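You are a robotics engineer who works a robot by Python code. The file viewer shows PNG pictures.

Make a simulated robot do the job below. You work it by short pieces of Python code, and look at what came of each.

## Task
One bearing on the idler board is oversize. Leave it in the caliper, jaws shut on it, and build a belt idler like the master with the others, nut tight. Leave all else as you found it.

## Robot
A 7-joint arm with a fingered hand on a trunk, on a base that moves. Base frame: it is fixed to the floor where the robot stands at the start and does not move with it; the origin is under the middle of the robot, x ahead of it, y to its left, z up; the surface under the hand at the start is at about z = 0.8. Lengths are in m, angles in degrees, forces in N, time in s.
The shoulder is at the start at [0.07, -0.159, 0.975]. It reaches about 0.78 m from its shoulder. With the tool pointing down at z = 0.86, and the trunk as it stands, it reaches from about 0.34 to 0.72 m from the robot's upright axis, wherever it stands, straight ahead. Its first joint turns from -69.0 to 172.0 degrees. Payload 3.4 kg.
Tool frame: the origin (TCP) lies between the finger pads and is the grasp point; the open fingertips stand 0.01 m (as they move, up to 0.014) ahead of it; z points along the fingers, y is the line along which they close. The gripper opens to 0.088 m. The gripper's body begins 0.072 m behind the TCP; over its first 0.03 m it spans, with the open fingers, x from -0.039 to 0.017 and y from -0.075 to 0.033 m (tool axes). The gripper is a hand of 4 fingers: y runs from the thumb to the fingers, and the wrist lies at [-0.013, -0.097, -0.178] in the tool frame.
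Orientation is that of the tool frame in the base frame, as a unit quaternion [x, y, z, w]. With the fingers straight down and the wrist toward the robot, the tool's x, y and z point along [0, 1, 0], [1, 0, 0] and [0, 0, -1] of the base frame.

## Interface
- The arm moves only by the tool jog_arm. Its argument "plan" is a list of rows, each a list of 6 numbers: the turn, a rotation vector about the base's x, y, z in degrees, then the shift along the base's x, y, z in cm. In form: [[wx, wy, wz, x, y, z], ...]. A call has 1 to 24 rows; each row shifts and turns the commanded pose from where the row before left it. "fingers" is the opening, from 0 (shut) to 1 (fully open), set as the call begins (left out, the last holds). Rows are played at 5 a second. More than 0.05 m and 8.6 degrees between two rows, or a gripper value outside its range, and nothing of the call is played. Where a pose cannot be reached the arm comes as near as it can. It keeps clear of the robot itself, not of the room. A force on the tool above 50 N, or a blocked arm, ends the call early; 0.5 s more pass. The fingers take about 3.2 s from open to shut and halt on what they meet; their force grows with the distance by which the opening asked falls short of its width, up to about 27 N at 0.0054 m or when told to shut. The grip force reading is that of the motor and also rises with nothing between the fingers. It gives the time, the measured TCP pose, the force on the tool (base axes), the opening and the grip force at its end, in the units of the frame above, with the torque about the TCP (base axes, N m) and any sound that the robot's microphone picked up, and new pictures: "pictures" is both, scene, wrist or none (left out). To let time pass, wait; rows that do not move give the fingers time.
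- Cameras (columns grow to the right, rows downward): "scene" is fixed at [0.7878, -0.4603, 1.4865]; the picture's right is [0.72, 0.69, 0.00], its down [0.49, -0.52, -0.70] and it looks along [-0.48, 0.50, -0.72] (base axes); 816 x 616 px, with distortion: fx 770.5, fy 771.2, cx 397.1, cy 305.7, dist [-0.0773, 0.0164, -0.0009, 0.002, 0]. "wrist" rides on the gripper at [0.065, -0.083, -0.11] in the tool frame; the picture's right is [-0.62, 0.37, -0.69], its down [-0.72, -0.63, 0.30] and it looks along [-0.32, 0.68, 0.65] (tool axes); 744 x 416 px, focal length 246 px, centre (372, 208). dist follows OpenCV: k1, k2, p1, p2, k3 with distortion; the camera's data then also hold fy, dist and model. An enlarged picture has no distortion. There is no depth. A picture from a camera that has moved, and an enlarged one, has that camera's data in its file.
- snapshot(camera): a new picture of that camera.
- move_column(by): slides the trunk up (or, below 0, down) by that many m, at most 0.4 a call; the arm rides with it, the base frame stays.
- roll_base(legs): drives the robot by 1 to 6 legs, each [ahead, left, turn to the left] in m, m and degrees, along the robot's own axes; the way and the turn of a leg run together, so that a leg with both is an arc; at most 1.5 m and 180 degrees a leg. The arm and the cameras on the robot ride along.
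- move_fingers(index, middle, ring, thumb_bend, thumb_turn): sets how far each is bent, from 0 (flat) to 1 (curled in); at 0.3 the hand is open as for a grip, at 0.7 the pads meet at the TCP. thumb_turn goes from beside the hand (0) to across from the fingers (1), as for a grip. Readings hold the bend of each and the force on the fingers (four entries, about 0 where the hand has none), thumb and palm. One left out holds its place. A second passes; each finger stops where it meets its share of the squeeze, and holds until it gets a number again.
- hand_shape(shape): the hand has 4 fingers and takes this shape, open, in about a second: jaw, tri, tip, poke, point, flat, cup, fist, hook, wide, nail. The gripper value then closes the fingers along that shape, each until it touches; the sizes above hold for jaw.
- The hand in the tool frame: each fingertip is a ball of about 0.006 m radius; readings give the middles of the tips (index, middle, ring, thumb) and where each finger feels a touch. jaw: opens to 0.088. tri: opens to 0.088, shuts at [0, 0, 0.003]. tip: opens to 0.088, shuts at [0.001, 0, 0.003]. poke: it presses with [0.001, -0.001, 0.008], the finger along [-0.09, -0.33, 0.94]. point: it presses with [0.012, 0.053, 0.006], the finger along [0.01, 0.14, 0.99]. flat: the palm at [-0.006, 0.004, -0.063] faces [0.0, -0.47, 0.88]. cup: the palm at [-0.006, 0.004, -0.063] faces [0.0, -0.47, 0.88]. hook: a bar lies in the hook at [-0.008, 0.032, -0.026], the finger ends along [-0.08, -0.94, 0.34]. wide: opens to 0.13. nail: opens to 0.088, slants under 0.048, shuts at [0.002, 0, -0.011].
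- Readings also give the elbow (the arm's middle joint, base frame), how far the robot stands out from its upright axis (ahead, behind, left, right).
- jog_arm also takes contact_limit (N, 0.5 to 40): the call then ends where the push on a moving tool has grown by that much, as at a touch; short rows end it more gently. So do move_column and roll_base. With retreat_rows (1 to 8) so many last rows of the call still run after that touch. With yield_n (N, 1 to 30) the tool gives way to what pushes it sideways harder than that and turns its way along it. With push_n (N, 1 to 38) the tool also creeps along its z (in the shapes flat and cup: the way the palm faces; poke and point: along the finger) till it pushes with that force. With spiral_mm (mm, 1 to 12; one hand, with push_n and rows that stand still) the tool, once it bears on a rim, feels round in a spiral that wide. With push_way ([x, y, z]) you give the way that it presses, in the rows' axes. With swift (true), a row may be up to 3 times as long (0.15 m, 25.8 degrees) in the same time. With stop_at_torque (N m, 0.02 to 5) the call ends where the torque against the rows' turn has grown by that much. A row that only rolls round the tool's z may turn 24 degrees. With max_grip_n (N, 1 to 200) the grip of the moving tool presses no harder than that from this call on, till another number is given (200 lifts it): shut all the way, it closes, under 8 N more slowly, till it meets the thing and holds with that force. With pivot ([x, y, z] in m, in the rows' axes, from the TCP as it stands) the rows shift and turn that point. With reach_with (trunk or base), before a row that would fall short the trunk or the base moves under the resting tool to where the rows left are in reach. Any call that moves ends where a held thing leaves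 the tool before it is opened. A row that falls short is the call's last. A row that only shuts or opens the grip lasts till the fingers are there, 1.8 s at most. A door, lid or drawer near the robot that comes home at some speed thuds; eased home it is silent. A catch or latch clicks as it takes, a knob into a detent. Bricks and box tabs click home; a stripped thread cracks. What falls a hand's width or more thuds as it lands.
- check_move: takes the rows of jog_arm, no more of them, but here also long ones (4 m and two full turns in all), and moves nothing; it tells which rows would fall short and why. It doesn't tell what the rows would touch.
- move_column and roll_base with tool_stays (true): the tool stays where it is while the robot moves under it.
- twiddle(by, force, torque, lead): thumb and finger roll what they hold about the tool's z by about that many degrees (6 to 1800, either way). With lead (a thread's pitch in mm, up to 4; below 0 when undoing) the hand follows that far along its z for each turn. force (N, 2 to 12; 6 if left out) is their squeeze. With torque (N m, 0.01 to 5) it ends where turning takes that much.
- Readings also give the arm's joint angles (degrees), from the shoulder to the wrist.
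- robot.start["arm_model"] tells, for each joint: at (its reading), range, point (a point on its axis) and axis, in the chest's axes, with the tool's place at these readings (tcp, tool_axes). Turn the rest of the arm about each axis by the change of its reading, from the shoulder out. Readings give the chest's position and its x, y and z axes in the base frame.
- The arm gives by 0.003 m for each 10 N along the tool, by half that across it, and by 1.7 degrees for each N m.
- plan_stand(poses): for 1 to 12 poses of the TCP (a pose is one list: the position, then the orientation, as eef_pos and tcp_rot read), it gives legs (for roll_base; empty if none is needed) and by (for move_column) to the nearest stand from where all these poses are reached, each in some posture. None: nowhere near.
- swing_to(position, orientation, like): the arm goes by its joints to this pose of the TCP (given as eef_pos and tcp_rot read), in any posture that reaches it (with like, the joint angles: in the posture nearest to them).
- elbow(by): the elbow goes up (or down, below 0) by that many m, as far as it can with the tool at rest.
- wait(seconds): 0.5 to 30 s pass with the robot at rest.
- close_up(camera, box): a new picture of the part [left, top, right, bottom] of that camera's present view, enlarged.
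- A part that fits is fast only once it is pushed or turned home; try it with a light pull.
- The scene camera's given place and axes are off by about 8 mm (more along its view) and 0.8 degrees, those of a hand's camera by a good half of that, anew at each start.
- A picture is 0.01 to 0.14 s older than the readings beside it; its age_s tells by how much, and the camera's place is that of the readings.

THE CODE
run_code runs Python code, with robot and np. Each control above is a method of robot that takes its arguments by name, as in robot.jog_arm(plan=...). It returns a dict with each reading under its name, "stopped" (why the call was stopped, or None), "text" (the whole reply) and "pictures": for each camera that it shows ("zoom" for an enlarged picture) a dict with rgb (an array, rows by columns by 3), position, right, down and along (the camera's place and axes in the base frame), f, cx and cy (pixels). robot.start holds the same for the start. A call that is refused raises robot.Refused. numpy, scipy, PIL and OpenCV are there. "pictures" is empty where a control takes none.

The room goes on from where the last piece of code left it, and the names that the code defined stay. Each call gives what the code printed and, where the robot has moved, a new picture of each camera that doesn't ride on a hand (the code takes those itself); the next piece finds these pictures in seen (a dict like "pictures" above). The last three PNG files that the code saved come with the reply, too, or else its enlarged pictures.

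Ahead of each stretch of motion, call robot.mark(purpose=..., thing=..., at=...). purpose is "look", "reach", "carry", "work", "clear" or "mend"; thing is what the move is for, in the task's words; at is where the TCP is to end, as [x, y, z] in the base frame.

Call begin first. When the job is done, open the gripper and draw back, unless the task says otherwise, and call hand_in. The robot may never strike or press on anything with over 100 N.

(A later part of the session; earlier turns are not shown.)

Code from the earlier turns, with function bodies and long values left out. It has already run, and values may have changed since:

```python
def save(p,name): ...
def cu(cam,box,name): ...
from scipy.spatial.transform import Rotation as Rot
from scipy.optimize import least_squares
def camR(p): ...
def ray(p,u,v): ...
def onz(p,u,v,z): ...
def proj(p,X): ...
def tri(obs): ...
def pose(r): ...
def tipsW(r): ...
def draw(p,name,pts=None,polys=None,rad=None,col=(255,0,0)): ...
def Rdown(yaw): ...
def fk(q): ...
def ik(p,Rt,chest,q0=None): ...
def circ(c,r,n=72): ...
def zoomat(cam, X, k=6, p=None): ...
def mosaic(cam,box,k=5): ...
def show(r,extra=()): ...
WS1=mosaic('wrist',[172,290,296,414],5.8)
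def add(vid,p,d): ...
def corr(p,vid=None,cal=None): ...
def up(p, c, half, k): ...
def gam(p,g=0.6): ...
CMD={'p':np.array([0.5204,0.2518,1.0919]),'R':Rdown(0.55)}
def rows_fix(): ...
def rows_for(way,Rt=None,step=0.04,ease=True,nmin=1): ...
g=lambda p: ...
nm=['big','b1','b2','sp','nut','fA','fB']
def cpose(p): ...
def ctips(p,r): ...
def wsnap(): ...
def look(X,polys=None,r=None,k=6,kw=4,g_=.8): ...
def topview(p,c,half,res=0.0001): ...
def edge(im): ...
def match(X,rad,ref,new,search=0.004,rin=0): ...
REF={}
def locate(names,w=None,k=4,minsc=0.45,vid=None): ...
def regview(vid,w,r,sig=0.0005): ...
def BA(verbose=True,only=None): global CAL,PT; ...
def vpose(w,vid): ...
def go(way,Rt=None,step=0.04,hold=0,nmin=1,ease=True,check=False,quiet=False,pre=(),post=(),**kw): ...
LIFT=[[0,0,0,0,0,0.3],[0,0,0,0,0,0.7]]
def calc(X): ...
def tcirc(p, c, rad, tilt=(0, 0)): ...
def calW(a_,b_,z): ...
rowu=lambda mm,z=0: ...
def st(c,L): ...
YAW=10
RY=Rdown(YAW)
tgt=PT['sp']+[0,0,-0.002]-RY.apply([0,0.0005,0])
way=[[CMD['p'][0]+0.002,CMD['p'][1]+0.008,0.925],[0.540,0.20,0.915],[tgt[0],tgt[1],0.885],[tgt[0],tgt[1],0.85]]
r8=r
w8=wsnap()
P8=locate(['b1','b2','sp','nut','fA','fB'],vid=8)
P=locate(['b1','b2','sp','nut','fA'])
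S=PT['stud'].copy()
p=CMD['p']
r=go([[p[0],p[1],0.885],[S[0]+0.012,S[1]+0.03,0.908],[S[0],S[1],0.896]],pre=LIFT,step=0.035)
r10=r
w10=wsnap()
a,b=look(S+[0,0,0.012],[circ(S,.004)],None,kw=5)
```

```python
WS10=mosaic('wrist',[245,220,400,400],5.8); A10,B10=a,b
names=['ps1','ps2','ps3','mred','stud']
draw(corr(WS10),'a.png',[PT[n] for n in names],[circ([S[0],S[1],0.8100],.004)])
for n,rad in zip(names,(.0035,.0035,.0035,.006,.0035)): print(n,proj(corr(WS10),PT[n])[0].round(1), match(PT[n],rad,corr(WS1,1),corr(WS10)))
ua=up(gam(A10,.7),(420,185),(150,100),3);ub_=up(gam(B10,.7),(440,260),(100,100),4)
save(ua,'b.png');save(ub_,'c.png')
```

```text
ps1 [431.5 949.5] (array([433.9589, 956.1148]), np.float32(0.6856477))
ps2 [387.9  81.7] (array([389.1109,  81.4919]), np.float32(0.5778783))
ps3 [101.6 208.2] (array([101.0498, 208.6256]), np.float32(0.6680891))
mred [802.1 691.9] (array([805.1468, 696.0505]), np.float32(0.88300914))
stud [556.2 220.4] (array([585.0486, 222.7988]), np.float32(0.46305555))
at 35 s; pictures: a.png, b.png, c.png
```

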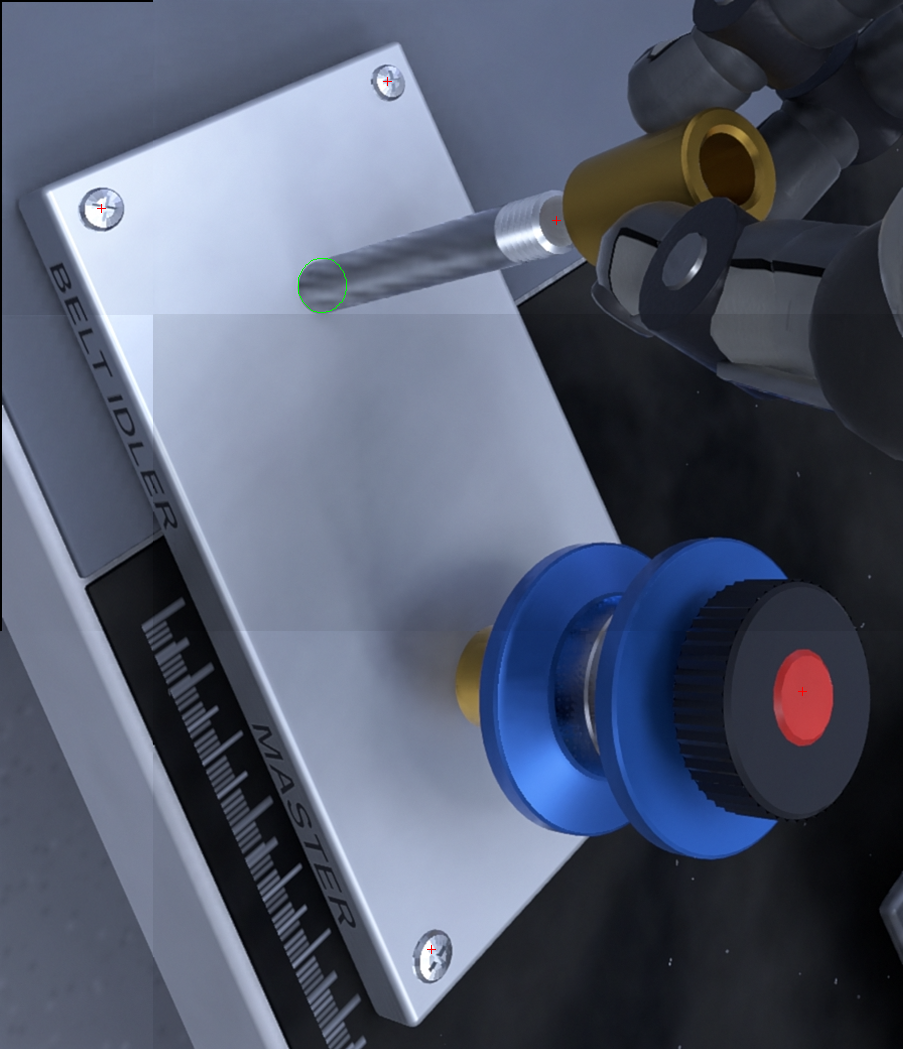

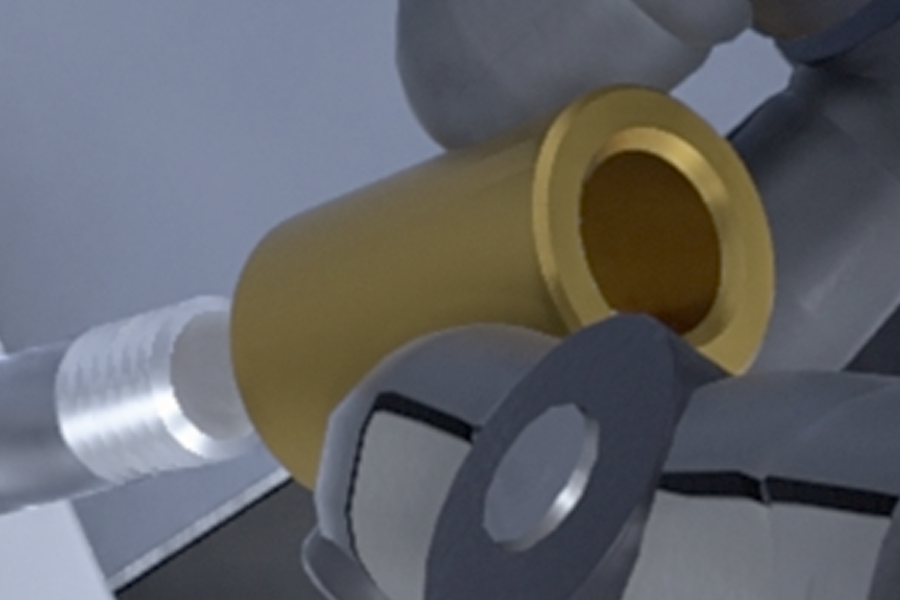

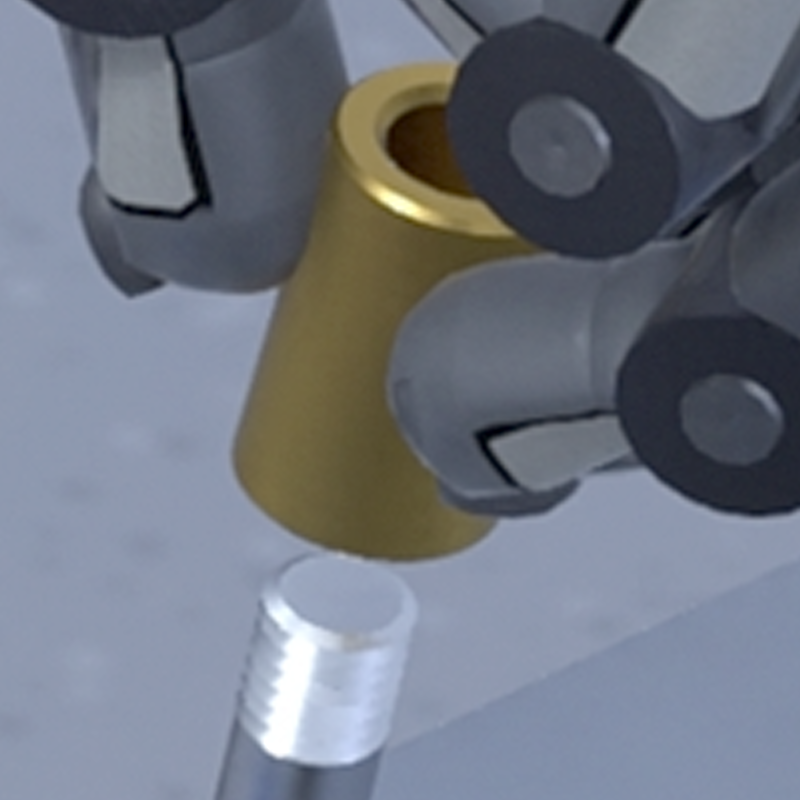

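```python
add(10,WS10,{'ps1':(433.5,956),'ps2':(389,81.5),'ps3':(101.5,208.6),'mred':(805,697)})
add(10,A10,{'stud':(270+219/3,85+375/3)})
regview(10,w10,r10)
BA(only=nm+['stud','mred','ps1','ps2','ps3'])
S=PT['stud'].copy()
for k,rad in dict(ps1=.0035,ps2=.0035,ps3=.0035,mred=.007).items(): REF[k]=(WS10,10,rad,0)
def mcirc(x,h,rad,n=360):
    return Rot.from_rotvec([x[3],x[4],0]).apply(circ([0,0,-h],rad,n))+x[:3]
def segdist(q,L):
    a_,b_=L[:-1],L[1:];d=b_-a_;t=np.clip(((q-a_)*d).sum(1)/(d*d).sum(1),0,1);e=q-(a_+t[:,None]*d);i=np.argmin((e*e).sum(1))
    return (d[i,0]*e[i,1]-d[i,1]*e[i,0])/np.linalg.norm(d[i])
def fitpart(x0,groups,tiltsig=10,zsig=0.003):
    x0=np.r_[x0,0,0][:5]
    def f(x):
        res=[]
        for p,h,rad,pts in groups:
            L=proj(p,mcirc(x,h,rad));mm=((x[:3]-p['position'])@p['along'])/p['f']
            res+=[segdist(np.array(q,float),L)*mm/0.0001 for q in pts]
        return np.r_[res,np.degrees(x[3:])/tiltsig,(x[:3]-x0[:3])/np.array([.003,.003,zsig])]
    s=least_squares(f,x0,x_scale=[.001]*3+[.02]*2,loss='soft_l1',f_scale=2);sd=np.sqrt(np.diag(np.linalg.inv(s.jac.T@s.jac)))
    print('part top',s.x[:3],'tilt',np.degrees(s.x[3:]).round(1),'rms mm',round(float(np.sqrt(np.mean(s.fun[:-5]**2))*.1),3),'sd',(sd[:3]*1000).round(2),np.degrees(sd[3:]).round(1))
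    return s.x
pa,pb=corr(ua,10),corr(ub_)
G=[(pa,.0005,.0065,[(630,85),(700,118),(750,185),(774,280),(755,360),(533,210),(560,118),(545,285)]),(pa,.0215,.0065,[(231,320),(245,262),(275,228),(245,400),(280,463)]),
(pb,.0005,.0065,[(420,63),(360,82),(331,130),(360,195),(420,230),(480,238)]),(pb,.0215,.0065,[(235,465),(262,513),(320,548),(400,562),(460,550),(493,522)])]
x=fitpart(np.array([S[0],S[1],0.898]),G)
P10,R10=vpose(w10,10);print(P10)
bot=mcirc(x,.022,0,1)[0];print('bottom-stud',(bot-S)*1000)
pl=[mcirc(x,.0005,.0065),mcirc(x,.0215,.0065),mcirc(x,.0008,.0042),circ(S,.0032),circ(S-[0,0,.008],.004)]
draw(pa,'b.png',None,pl);draw(pb,'c.png',None,pl)
```

```text
S [-3.8  3.6  1.7] [-0.17 -0.11  0.53] sd [1.5 1.7 2. ] [0.12 0.1  0.09]
W [-1.8  0.3 -8.4] [-0.   -0.17 -0.31] sd [0.4 0.4 0.4] [0.12 0.11 0.1 ]
0 [-0.7  0.4  0.6] [-0.05 -0.01 -0.09] sd [0.8 0.8 0.5] [0.08 0.07 0.07]
1 [ 0.  -1.2 -0.1] [-0.   -0.04  0.01] sd [0.5 0.5 0.5] [0.07 0.07 0.06]
2 [ 0.6  1.3 -0.5] [ 0.04 -0.    0.04] sd [0.4 0.4 0.4] [0.08 0.07 0.06]
3 [-0.4 -0.8 -0.6] [ 0.   -0.   -0.05] sd [0.4 0.4 0.4] [0.08 0.08 0.07]
5 [-0.4  0.5  0.4] [0.05 0.05 0.05] sd [0.6 0.6 0.6] [0.08 0.08 0.07]
8 [-0.6  0.3 -1. ] [-0.    0.   -0.02] sd [0.5 0.4 0.5] [0.08 0.08 0.07]
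10 [ 0.8  0.  -1. ] [0.01 0.02 0.02] sd [0.4 0.5 0.4] [0.07 0.07 0.07]
b1 [0.5595 0.426  0.8202] [0.5 0.5 0.5] [0.3, 1.1, 0.4, 0.2, 0.4]
b2 [0.6027 0.4331 0.8202] [0.5 0.5 0.5] [0.7, 1.1, 0.5, 0.3, 0.4]
big [0.6026 0.3942 0.821 ] [0.5 0.5 0.5] [0.6, 0.2, 1.2, 0.6]
fA [0.6461 0.4233 0.8207] [0.6 0.5 0.5] [1.0, 1.7, 0.8, 0.5, 0.7]
fB [0.6464 0.3652 0.8204] [0.5 0.5 0.5] [0.7, 0.5, 0.4]
mred [0.459  0.1643 0.8748] [0.4 0.5 0.5] [0.7, 0.6, 0.4]
nut [0.5588 0.3641 0.8273] [0.5 0.5 0.5] [0.3, 0.5, 0.2, 0.2]
ps1 [0.4287 0.1475 0.8106] [0.5 0.6 0.5] [0.6, 1.1, 0.4]
ps2 [0.5055 0.2429 0.8106] [0.5 0.5 0.5] [0.2, 0.1, 0.1]
ps3 [0.4571 0.2556 0.8106] [0.4 0.5 0.5] [1.2, 0.4, 0.3]
sp [0.5544 0.399  0.8273] [0.5 0.5 0.5] [0.3, 0.8, 0.5, 0.3, 0.3]
stud [0.4754 0.2259 0.8681] [0.4 0.5 0.5] [0.1, 0.5, 0.5]
part top [0.4761 0.226  0.8984] tilt [-1.9  1.3] rms mm 0.376 sd [0.08 0.07 0.05] [0.3 0.3]
[0.4755 0.2256 0.8955]
bottom-stud [ 0.1633 -0.6374  8.3364]
at 35 s; pictures: b.png, c.png
```

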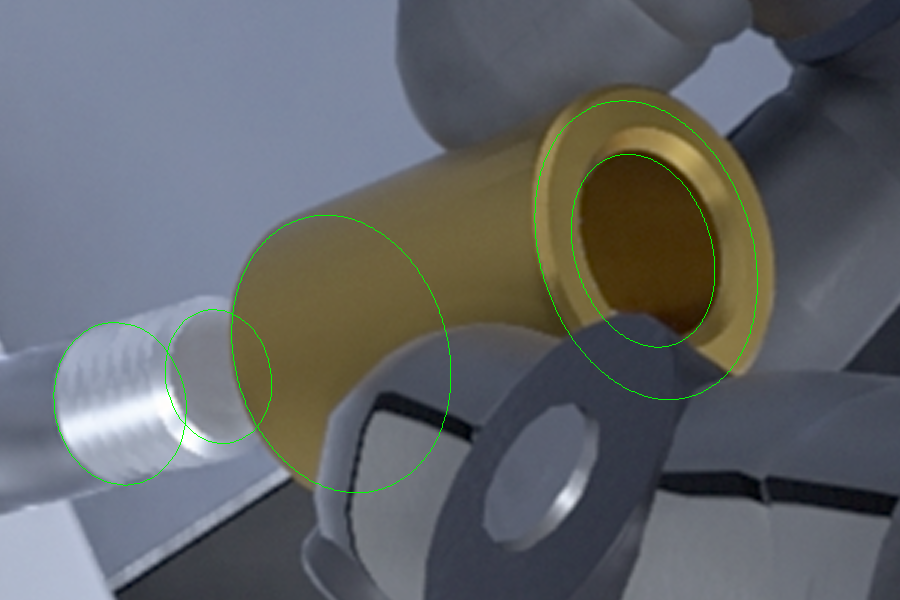

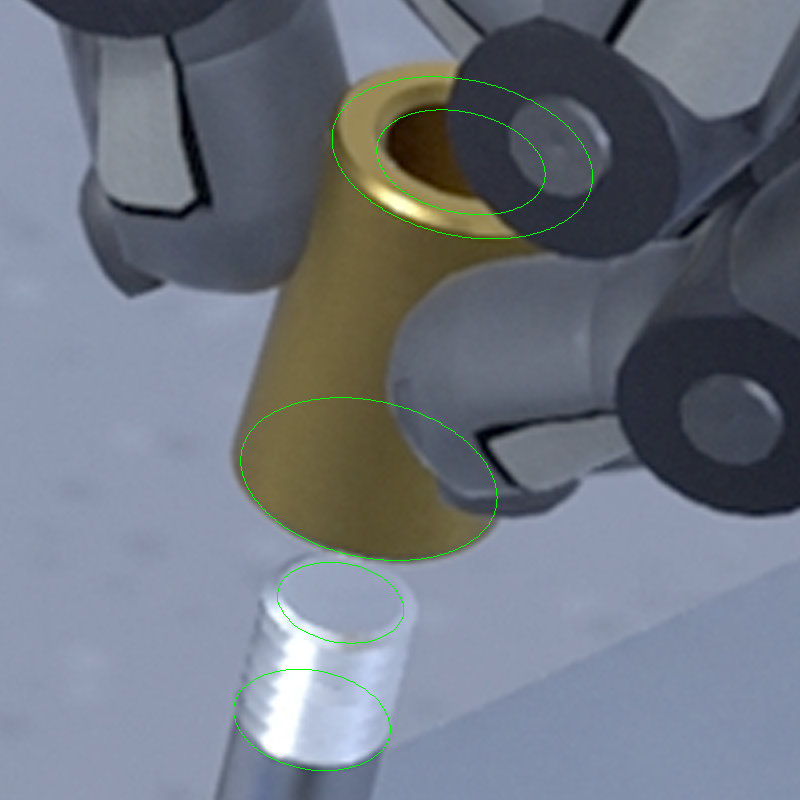

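```python
for rad in (.0065,.00675,.007):
    for Ln in (.022,.0225,.023):
        G2=[(p_,(.0005 if h<.01 else Ln-.0005),rad,q) for p_,h,_,q in G]
        print(rad,Ln,end=' ');x=fitpart(np.array([S[0],S[1],0.898]),G2);print('    bottom-stud',(mcirc(x,Ln,0,1)[0]-S)*1000)
print(tri([(pa,219,375),(pb,340,593)]),S)
```

```text
0.0065 0.022 part top [0.4761 0.226  0.8984] tilt [-1.9  1.3] rms mm 0.376 sd [0.08 0.07 0.05] [0.3 0.3]
    bottom-stud [ 0.1633 -0.6374  8.3364]
0.0065 0.0225 part top [0.476  0.2259 0.8987] tilt [-1.5  1.1] rms mm 0.32 sd [0.09 0.11 0.06] [0.4 0.3]
    bottom-stud [ 0.1753 -0.5898  8.172 ]
0.0065 0.023 part top [0.476  0.2259 0.8991] tilt [-1.4  0.9] rms mm 0.346 sd [0.09 0.13 0.06] [0.5 0.4]
    bottom-stud [ 0.1864 -0.5652  8.0458]
0.00675 0.022 part top [0.4762 0.2261 0.8986] tilt [-2.2  1.7] rms mm 0.191 sd [0.07 0.07 0.05] [0.3 0.3]
    bottom-stud [ 0.1182 -0.7437  8.5785]
0.00675 0.0225 part top [0.4761 0.226  0.8989] tilt [-2.1  1.5] rms mm 0.19 sd [0.07 0.09 0.05] [0.3 0.3]
    bottom-stud [ 0.1394 -0.705   8.3721]
0.00675 0.023 part top [0.476  0.2261 0.8991] tilt [-2.3  1. ] rms mm 0.279 sd [0.08 0.09 0.06] [0.4 0.3]
    bottom-stud [ 0.2216 -0.7263  8.0799]
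0.007 0.022 part top [0.4762 0.2261 0.8988] tilt [-2.5  1.9] rms mm 0.101 sd [0.06 0.05 0.04] [0.2 0.3]
    bottom-stud [ 0.0864 -0.8156  8.7451]
0.007 0.0225 part top [0.4762 0.2261 0.899 ] tilt [-2.3  1.4] rms mm 0.196 sd [0.07 0.06 0.05] [0.3 0.4]
    bottom-stud [ 0.1863 -0.758   8.4215]
0.007 0.023 part top [0.4761 0.2261 0.899 ] tilt [-2.5  0.8] rms mm 0.337 sd [0.08 0.06 0.07] [0.4 0.4]
    bottom-stud [ 0.3883 -0.8291  7.9933]
(array([0.4752, 0.2261, 0.8685]), [np.float64(3.0126808499136942e-05), np.float64(3.012680849895614e-05)]) [0.4754 0.2259 0.8681]
at 35 s; pictures: none, as the robot has not moved
```

```python
x=fitpart(np.array([S[0],S[1],0.898]),[(p_,h,.007,q) for p_,h,_,q in G])
S=np.array([0.4753,0.2260,0.8684])
def plan_seat(x,P,ztop,frac=1.0):
    Rc=Rot.from_rotvec(-frac*np.array([x[3],x[4],0]))
    return np.array([S[0],S[1],ztop])-Rc.apply(x[:3]-P),Rc*CMD['R']
CMD['p']=P10.copy()
tg,Rt=plan_seat(x,P10,S[2]+0.022+0.001);print(tg)
r=go([tg],Rt,step=0.004)
P=locate(['ps1','ps2','ps3','mred'])
a,b=look(S+[0,0,0.012],None,None,kw=5)
```

```text
part top [0.4762 0.2261 0.8988] tilt [-2.5  1.9] rms mm 0.101 sd [0.06 0.05 0.04] [0.2 0.3]
[0.4747 0.2257 0.8881]
stopped None; clock 36.6; eef_pos [0.4743, 0.2254, 0.8885]; tcp_rot [0.642, 0.766, 0.027, -0.003]; wrist_force [0.5, 0.5, -0.7]; moment [0.02, -0.04, -0.01]; finger_gap 0.0058; grasp_force 7.8; finger forces [4.9, 3.0, 0.1, 0.0, 7.2, 0.0]; fingertips [[0.0081, 0.0076, 0.0039], [-0.0073, 0.0085, 0.0035], [-0.0206, -0.0036, -0.0552], [-0.0011, -0.0107, 0.0019]]; touch [[0.0054, 0.0059, 0.0032], [-0.0047, 0.0046, 0.0036], None, [0.0006, -0.0064, 0.0026]]; mean force None; 
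  read-cmd mm [-0.4 -0.3  0.4] deg [0.13 0.18 0.07]
located [0.475  0.2255 0.8883] minus cmd [ 0.3 -0.2  0.2] [('ps1', 0.91, 0.3), ('ps2', 0.85, 0.2), ('ps3', 0.92, 0.3), ('mred', 0.95, 0.3)]
cam pose [0.4762 0.2261 0.8894] [ 2.23 -1.88 10.08] cam-cmd [1.5 0.4 1.4]
at 37 s; pictures: scene, a.png, b.png
```

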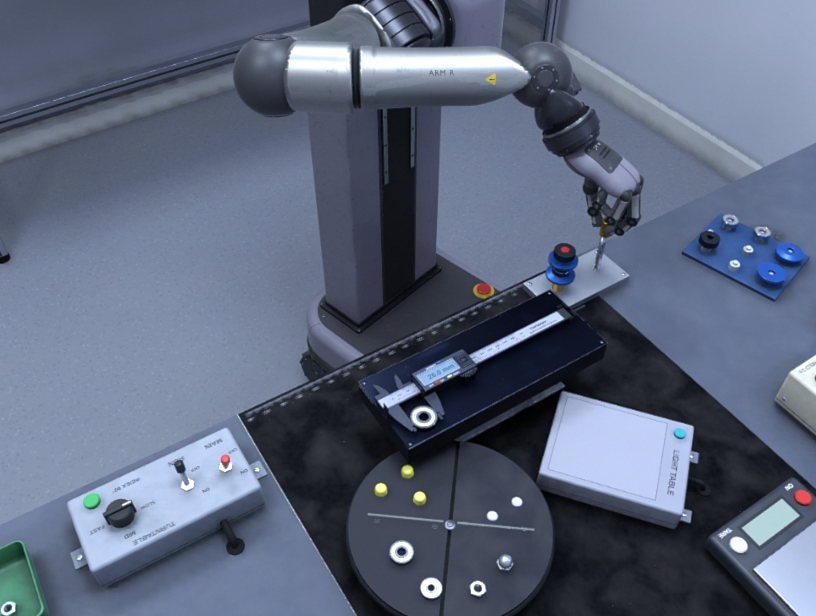

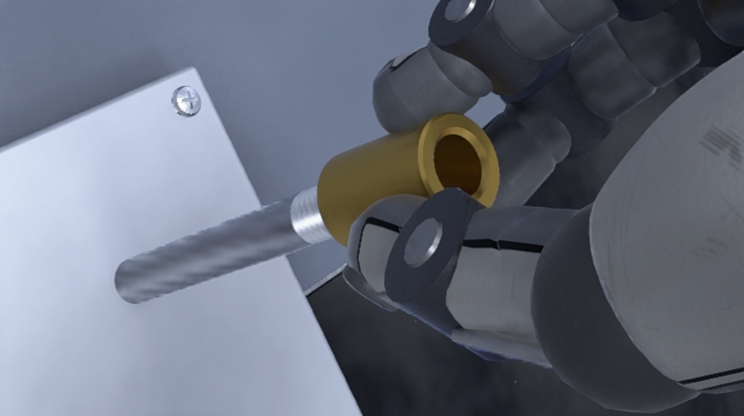

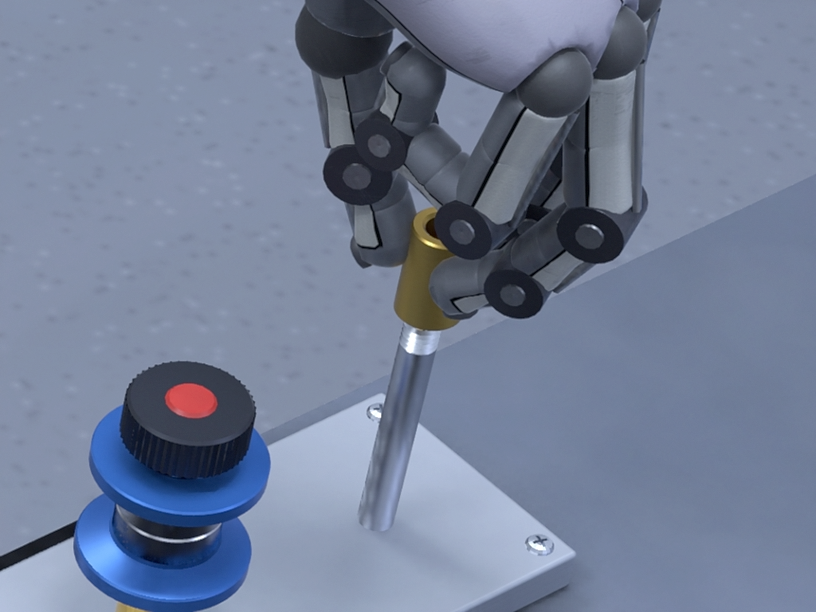

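```python
def zrows(L,dxy=(0,0)):
    R_=[[0,0,0,0,0,-float(d)/10] for d in L];R_[0][3]=float(dxy[0]*100);R_[0][4]=float(dxy[1]*100);return R_
r=robot.jog_arm(plan=zrows([0.8,1.2,1.5,2.5]+[5]*10+[2,1,0.8],(tg-P)[:2]),contact_limit=4); show(r,['touch'])
CMD['p']=np.array(r['eef_pos'])
P=locate(['ps1','ps2','ps3','mred'])
a,b=look(P+[0,0,0.005],None,None,kw=3)
```

```text
stopped None; clock 40.4; eef_pos [0.475, 0.2264, 0.828]; tcp_rot [0.642, 0.766, 0.026, -0.002]; wrist_force [1.0, -0.7, 0.4]; moment [0.01, -0.02, 0.0]; finger_gap 0.0058; grasp_force 8.0; finger forces [5.0, 3.0, 0.0, 0.0, 7.5, 0.0]; fingertips [[0.0074, 0.0081, 0.0039], [-0.0073, 0.0085, 0.0035], [-0.0206, -0.0036, -0.0552], [-0.0011, -0.0107, 0.0019]]; touch [[0.0053, 0.0058, 0.0027], [-0.005, 0.0047, 0.0035], None, [0.0, -0.006, 0.0028]]; 
located [0.4749 0.2265 0.829 ] minus cmd [-0.1  0.1  1. ] [('ps1', 0.73, 0.4), ('ps2', 0.65, 0.8), ('ps3', 0.68, 0.2), ('mred', 0.83, 1.1)]
cam pose [0.4758 0.2263 0.8289] [ 2.32 -1.97  9.96] cam-cmd [ 0.8 -0.1  0.9]
at 40 s; pictures: scene, a.png, b.png
```

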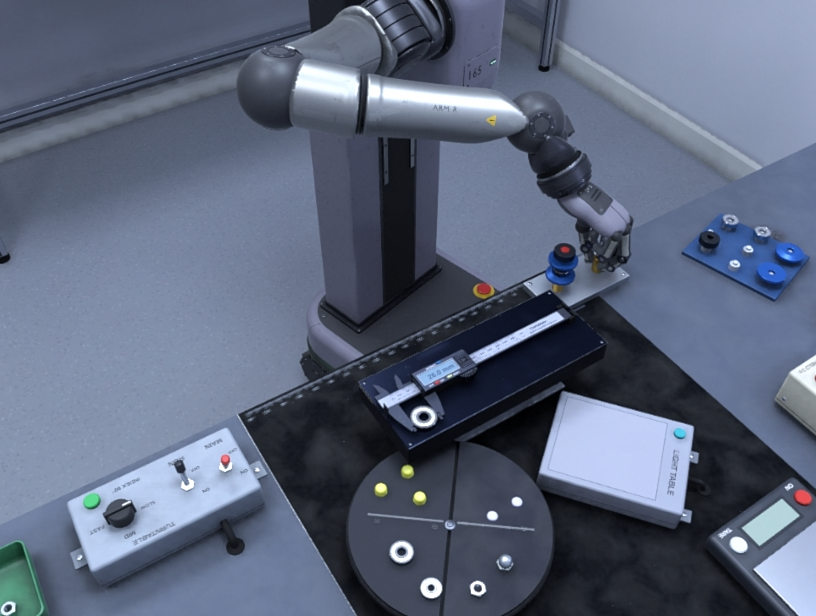

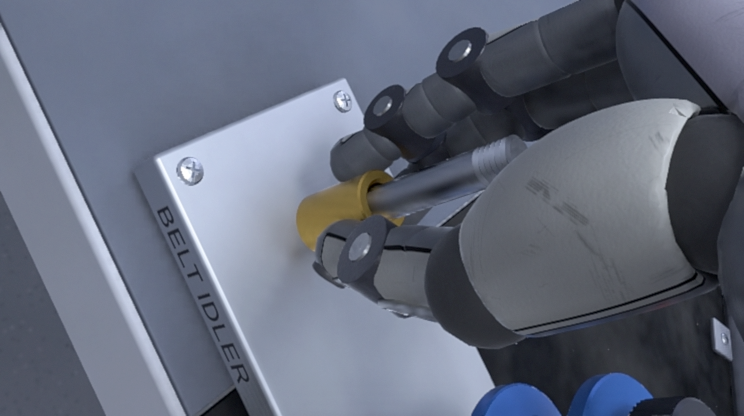

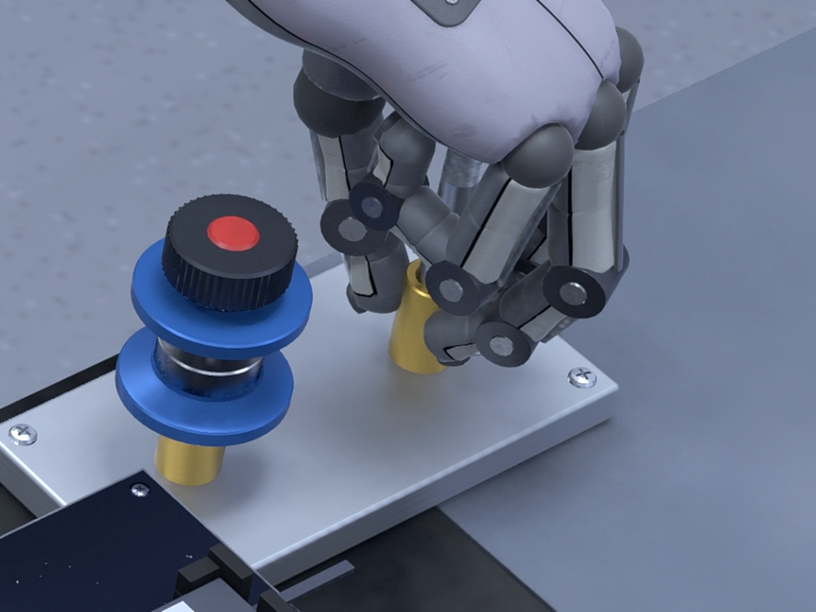

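```python
CMD['p']=P.copy();p=CMD['p']
robot.mark(purpose='clear',thing='spacer',at=[float(p[0]),float(p[1]),0.89])
r=go([p],fingers=0.2,quiet=True); print(r['finger_gap'],r['finger forces'],r['clock'])
tgt=np.r_[PT['fA'][:2],0.8178]
robot.mark(purpose='reach',thing='lower flange',at=[float(x) for x in tgt])
r=go([[p[0],p[1],0.915],[tgt[0]-0.012,tgt[1]-0.014,0.885],[tgt[0],tgt[1],0.842]],RY,fingers=0.47,pre=[[0,0,0,0,0,1.0],[0,0,0,0,0,2.2]])
P11=locate(['b1','b2','nut','fA','fB'])
a,b=look(PT['fA']+[0,0,0.008],[circ(PT['fA']-[0,0,.0058],.0175)],r,kw=3)
print(r['joint angles'])
```

```text
0.0152 [0.0, 0.0, 0.0, 0.0, 0.1, 0.0] 41.7
stopped None; clock 44.7; eef_pos [0.6457, 0.4242, 0.8413]; tcp_rot [0.642, 0.767, 0.001, 0.001]; wrist_force [-0.7, 0.7, -0.6]; moment [-0.01, 0.0, -0.04]; finger_gap 0.0403; grasp_force 0.1; finger forces [0.0, 0.0, 0.0, 0.0, 0.1, 0.0]; fingertips [[0.0076, 0.0272, 0.0039], [-0.0076, 0.0256, 0.0035], [-0.0209, -0.0054, -0.0474], [-0.0006, -0.0269, 0.0024]]; touch None; mean force None; 
  read-cmd mm [-0.4  0.9 -0.7] deg [ 0.01 -0.16  0.14]
skip nut 0.0
skip fB 0.39
located [0.6472 0.4238 0.8416] minus cmd [ 1.1  0.6 -0.4] [('b1', 0.68, 0.5), ('b2', 0.65, 0.2), ('fA', 0.84, 0.6)]
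cam pose [0.6474 0.4247 0.8429] [ 0.03 -0.08 10.12] cam-cmd [1.3 1.4 0.9]
[115.4, 14.9, 55.1, 69.7, -83.5, -46.1, 47.0]
at 45 s; pictures: scene, a.png, b.png
```

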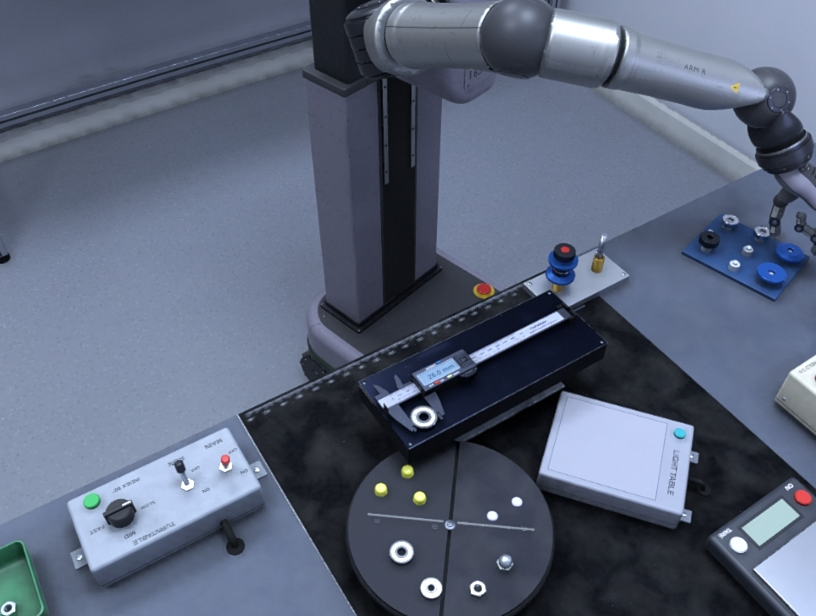

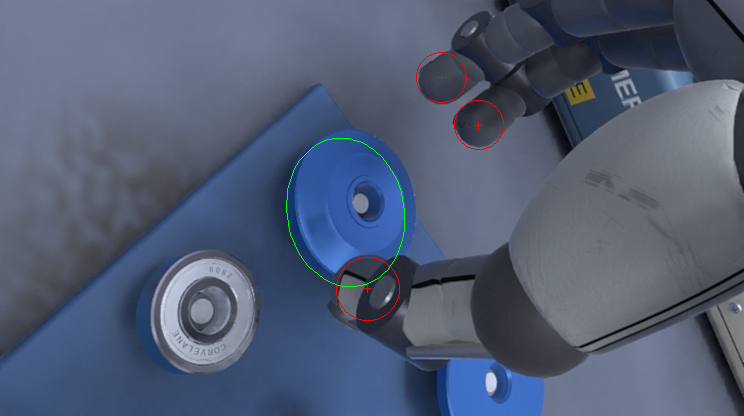

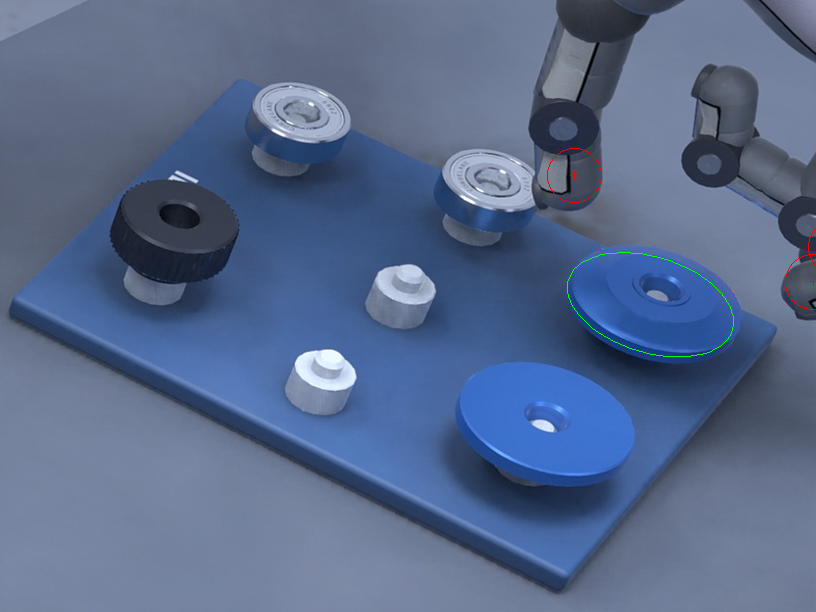

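```python
fa=PT['fA']
a=zoomat('wrist',fa,6,corr(wsnap()));b=zoomat('scene',fa,6)
ua=up(gam(a,.7),proj(corr(a,'x'),fa)[0]+[-20,10],(170,170),2.5);ub_=up(gam(b,.7),proj(corr(b),fa)[0]+[0,10],(110,80),4)
pl=st(fa,[(fa[2],.006),(fa[2]-.0045,.018),(fa[2]-.007,.018)])
draw(corr(ua,'x'),'a.png',None,pl);draw(corr(ub_),'b.png',None,pl);save(ub_,'c.png')
```

```text
at 45 s; pictures: a.png, b.png, c.png
```

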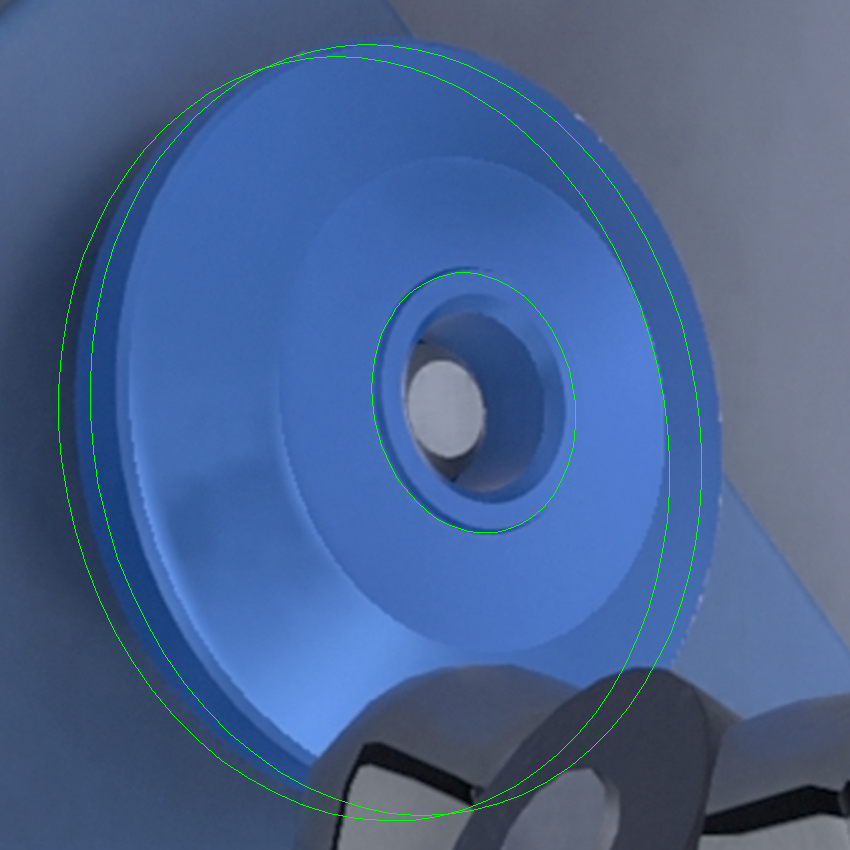

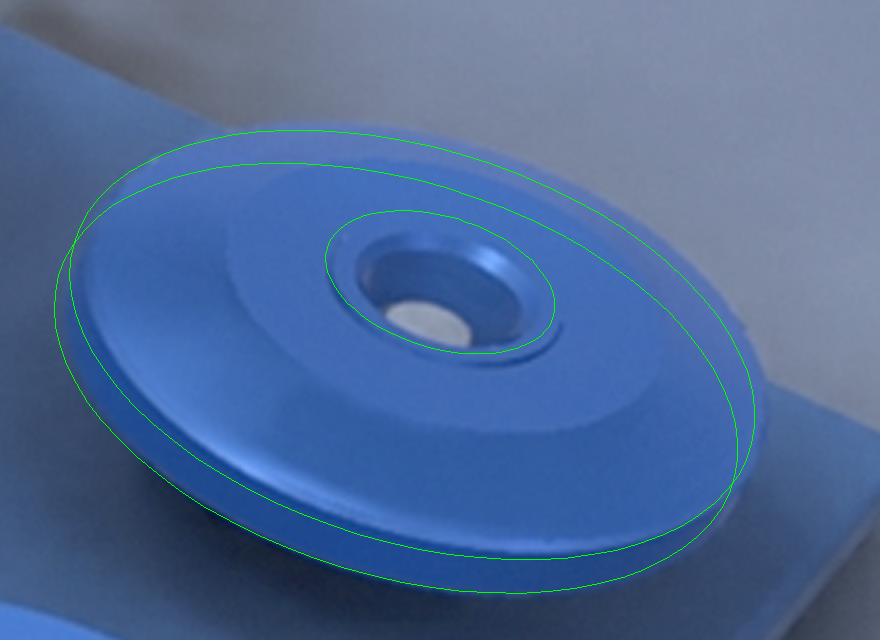

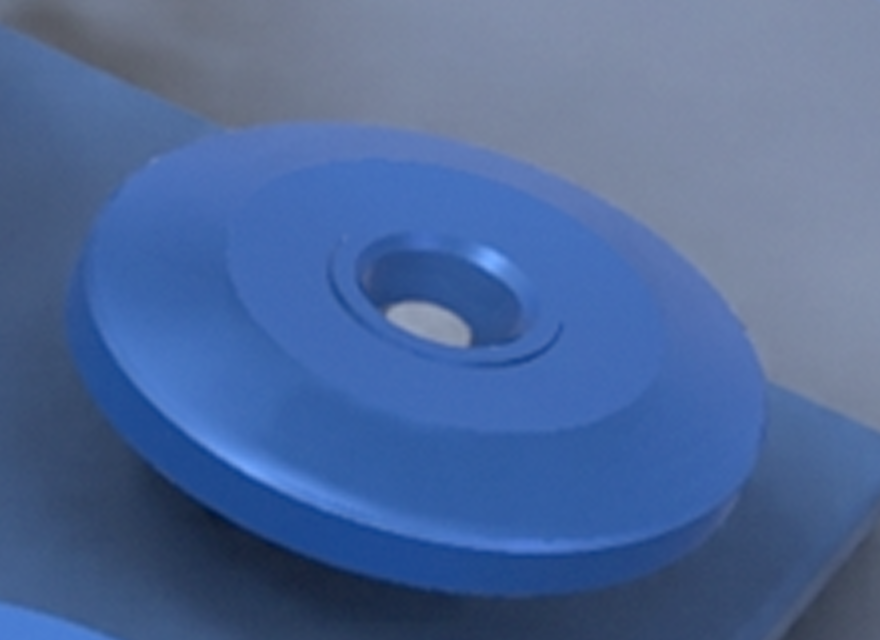

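```python
pa,pb=corr(ua,'x'),corr(ub_)
G=[(pa,0,.018,[(116,380),(150,205),(390,37),(580,117),(690,280),(721,450),(700,610),(180,620)]),(pa,.003,.018,[(75,400),(105,240),(150,640)]),
(pb,0,.018,[(330,123),(550,170),(740,325),(768,405),(540,555),(300,502),(100,215)]),(pb,.003,.018,[(67,305),(150,463),(320,558),(520,597),(700,542)])]
x=fitpart(fa-[0,0,.004],G,tiltsig=.1)
for h in (.003,.0035,.004):
    fitpart(fa-[0,0,.004],G+[(pa,-h,.0115,[(279,380),(450,156),(665,430),(510,651)]),(pb,-h,.0115,[(227,250),(390,160),(662,340),(510,431)])],tiltsig=.1)
rimc=x[:3]-[0,0,.0015];print(rimc)
tgt=rimc+[0,0,0.0028]
CMD['p']=P11.copy()
r=go([tgt],step=0.008)
P=locate(['b1','b2','fA','fB'])
def look(X,polys=None,r=None,k=6,kw=4,g_=.75,vid='x'):
    w=wsnap()
    a=zoomat('wrist',X,kw,corr(w));b=zoomat('scene',X,k)
    T=None
    if r: P_,R_=vpose(w,vid);T=(P_+R_.apply(r['fingertips']))[[0,1,3]];print('tips',T)
    draw(corr(gam(a,g_),vid),'a.png',T,polys,rad=.006);draw(corr(gam(b,g_)),'b.png',T,polys,rad=.006)
    return a,b
a,b=look(rimc,[circ(rimc,.018)],r,kw=3.5)
```

```text
part top [0.6467 0.423  0.8172] tilt [0.1 0.1] rms mm 0.129 sd [0.04 0.05 0.05] [0.1 0.1]
part top [0.6467 0.423  0.8172] tilt [0.1 0.1] rms mm 0.125 sd [0.04 0.04 0.04] [0.1 0.1]
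part top [0.6467 0.423  0.8171] tilt [0.  0.1] rms mm 0.166 sd [0.04 0.04 0.04] [0.1 0.1]
part top [0.6467 0.423  0.8171] tilt [0.1 0. ] rms mm 0.263 sd [0.04 0.04 0.05] [0.1 0.1]
[0.6467 0.423  0.8157]
stopped None; clock 46.0; eef_pos [0.6455, 0.4224, 0.8196]; tcp_rot [0.642, 0.767, 0.001, 0.002]; wrist_force [-0.7, 0.1, -0.7]; moment [-0.02, -0.01, -0.03]; finger_gap 0.0403; grasp_force 0.0; finger forces [0.1, 0.0, 0.0, 0.0, 0.1, 0.0]; fingertips [[0.0076, 0.0272, 0.0039], [-0.0076, 0.0256, 0.0035], [-0.0209, -0.0054, -0.0474], [-0.0006, -0.0269, 0.0024]]; touch None; mean force None; 
  read-cmd mm [-1.2 -0.6  1.1] deg [-0.06 -0.25  0.14]
skip fB 0.37
located [0.6461 0.4224 0.8187] minus cmd [-0.6 -0.6  0.2] [('b1', 0.58, 0.2), ('b2', 0.54, 0.3), ('fA', 0.83, 0.5)]
tips [[0.6716 0.4346 0.8148]
 [0.6726 0.4193 0.8152]
 [0.6197 0.4171 0.8162]]
at 46 s; pictures: scene, a.png, b.png
```

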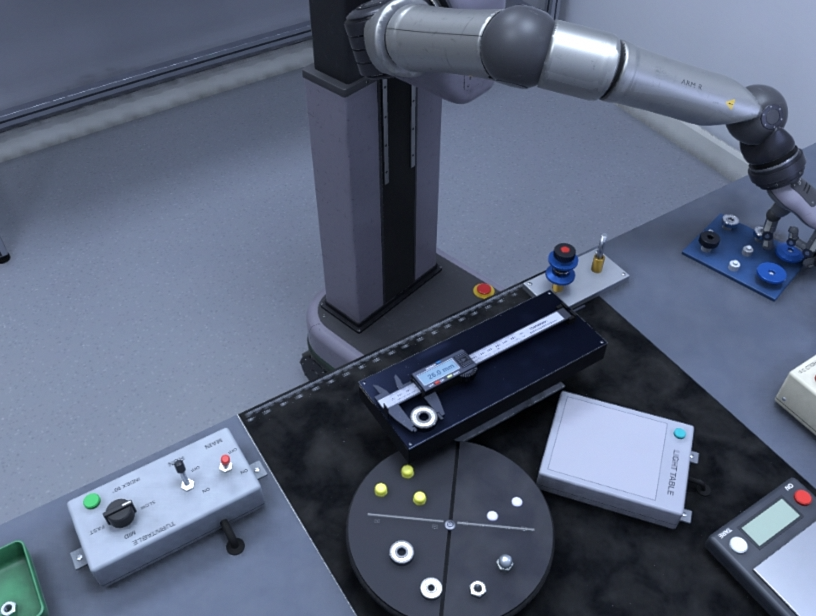

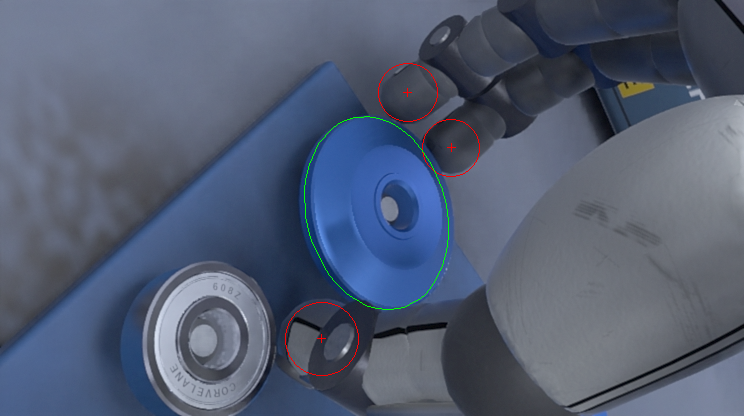

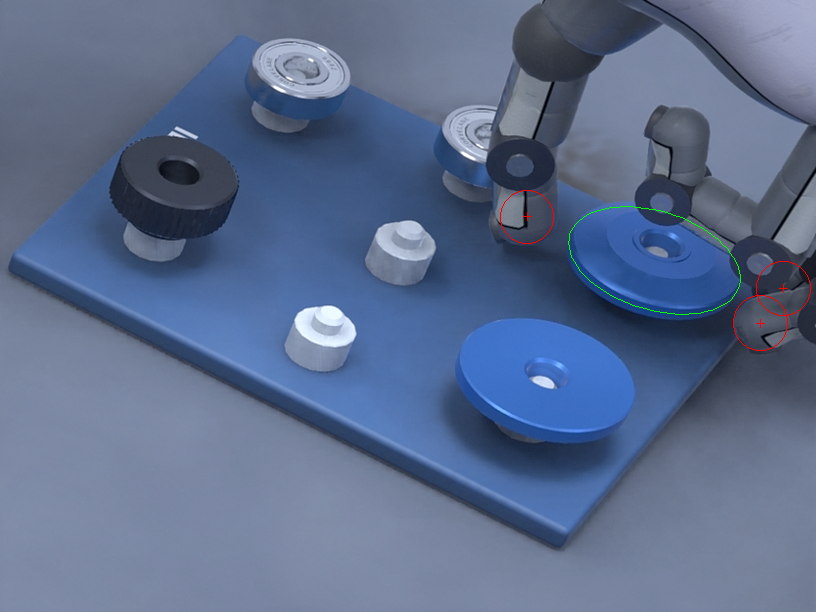

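```python
CMD['p']=P.copy()
r=go([tgt-[0,0,0.0002]],fingers=0.0,max_grip_n=8,hold=3)
P=locate(['b1','b2'])
a,b=look(rimc,[circ(rimc,.018)],None,kw=4.5)
```

```text
stopped None; clock 48.4; eef_pos [0.6451, 0.4228, 0.8193]; tcp_rot [0.642, 0.767, 0.001, 0.002]; wrist_force [0.8, 0.6, -0.1]; moment [0.03, 0.0, -0.05]; finger_gap 0.0294; grasp_force 8.2; finger forces [4.2, 3.8, 0.0, 0.0, 7.2, 0.0]; fingertips [[0.0064, 0.0206, 0.0043], [-0.007, 0.0199, 0.003], [-0.021, -0.0041, -0.0553], [0.0002, -0.0219, 0.0025]]; touch [[0.0058, 0.0178, 0.0039], [-0.0056, 0.0159, 0.0032], None, [0.0001, -0.0179, 0.0025]]; mean force [0.28, -0.06, 0.24]; 
  read-cmd mm [-1.6 -0.2  1. ] deg [-0.06 -0.25  0.14]
located [0.6457 0.4228 0.8183] minus cmd [-1.  -0.2 -0. ] [('b1', 0.58, 0.4), ('b2', 0.55, 0.4)]
at 48 s; pictures: scene, a.png, b.png
```

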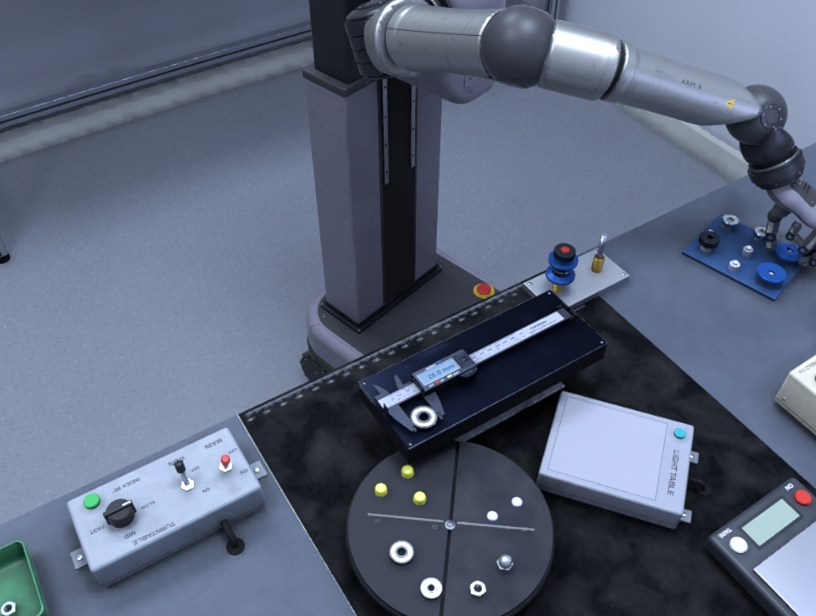

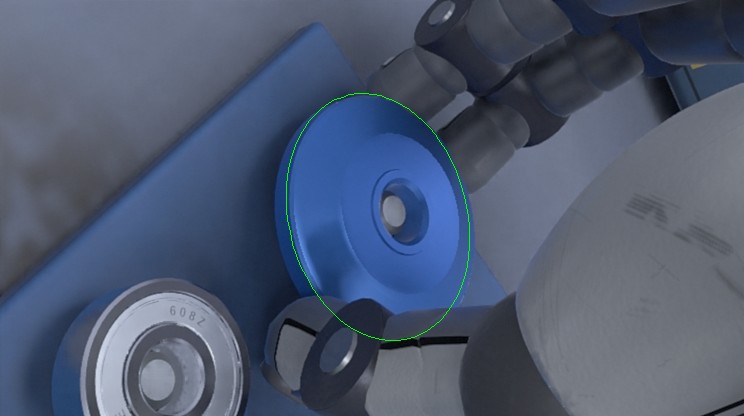

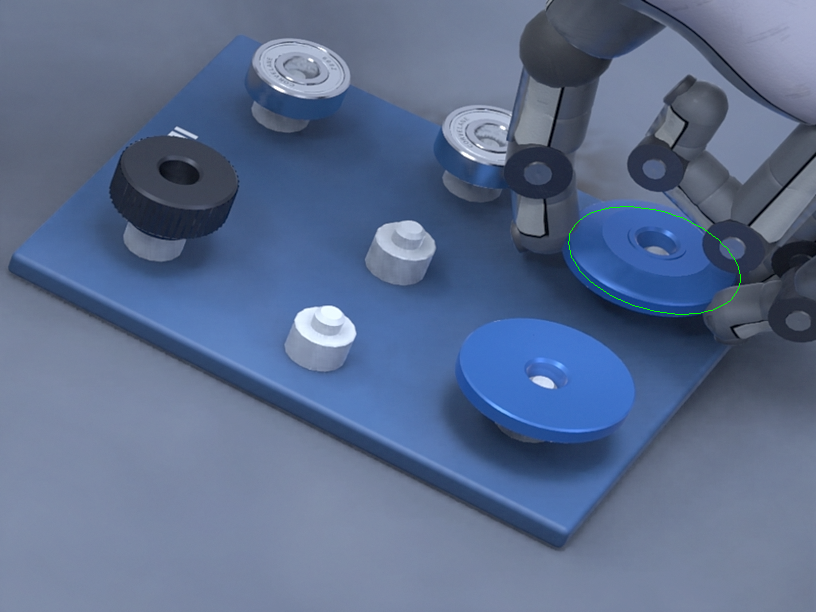

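```python
CMD['p']=P.copy();p=CMD['p']
robot.mark(purpose='carry',thing='lower flange',at=[float(S[0]),float(S[1]),0.8366])
def carry(zh):
    p=CMD['p']
    return go([[p[0],p[1],0.878],[S[0]+0.008,S[1]+0.012,zh+0.024],[S[0],S[1],zh]],pre=LIFT,step=0.035)
r=carry(0.878)
def hoverpics(X,ka=2.5,kb=4,ha=(170,170),hb=(110,90)):
    global a,b,ua,ub_,pa,pb,Ph
    Ph=locate(['ps1','ps2','ps3','mred'])
    a=zoomat('wrist',X,6,corr(wsnap()));b=zoomat('scene',X,6)
    ua=up(gam(a,.65),proj(corr(a,'x'),X)[0],ha,ka);ub_=up(gam(b,.65),proj(corr(b),X)[0],hb,kb)
    pa,pb=corr(ua,'x'),corr(ub_);save(ua,'a.png');save(ub_,'b.png')
hoverpics(np.array([S[0],S[1],0.875]))
```

```text
stopped None; clock 51.6; eef_pos [0.4742, 0.2253, 0.8785]; tcp_rot [0.643, 0.766, 0.001, 0.001]; wrist_force [-0.4, 0.1, 0.8]; moment [0.02, -0.01, 0.0]; finger_gap 0.0291; grasp_force 8.0; finger forces [4.0, 3.5, 0.1, 0.1, 7.3, 0.0]; fingertips [[0.007, 0.0204, 0.0035], [-0.007, 0.0199, 0.003], [-0.021, -0.0041, -0.0553], [-0.0013, -0.0217, 0.0017]]; touch [[0.0065, 0.0163, 0.0038], [-0.0061, 0.0162, 0.0028], None, [-0.0004, -0.0186, 0.0016]]; mean force None; 
  read-cmd mm [-1.1 -0.7  0.5] deg [ 0.01 -0.16 -0.02]
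located [0.4747 0.2253 0.8784] minus cmd [-0.6 -0.7  0.4] [('ps1', 0.87, 0.5), ('ps2', 0.83, 0.2), ('ps3', 0.88, 0.1), ('mred', 0.96, 0.5)]
at 52 s; pictures: scene, a.png, b.png
```

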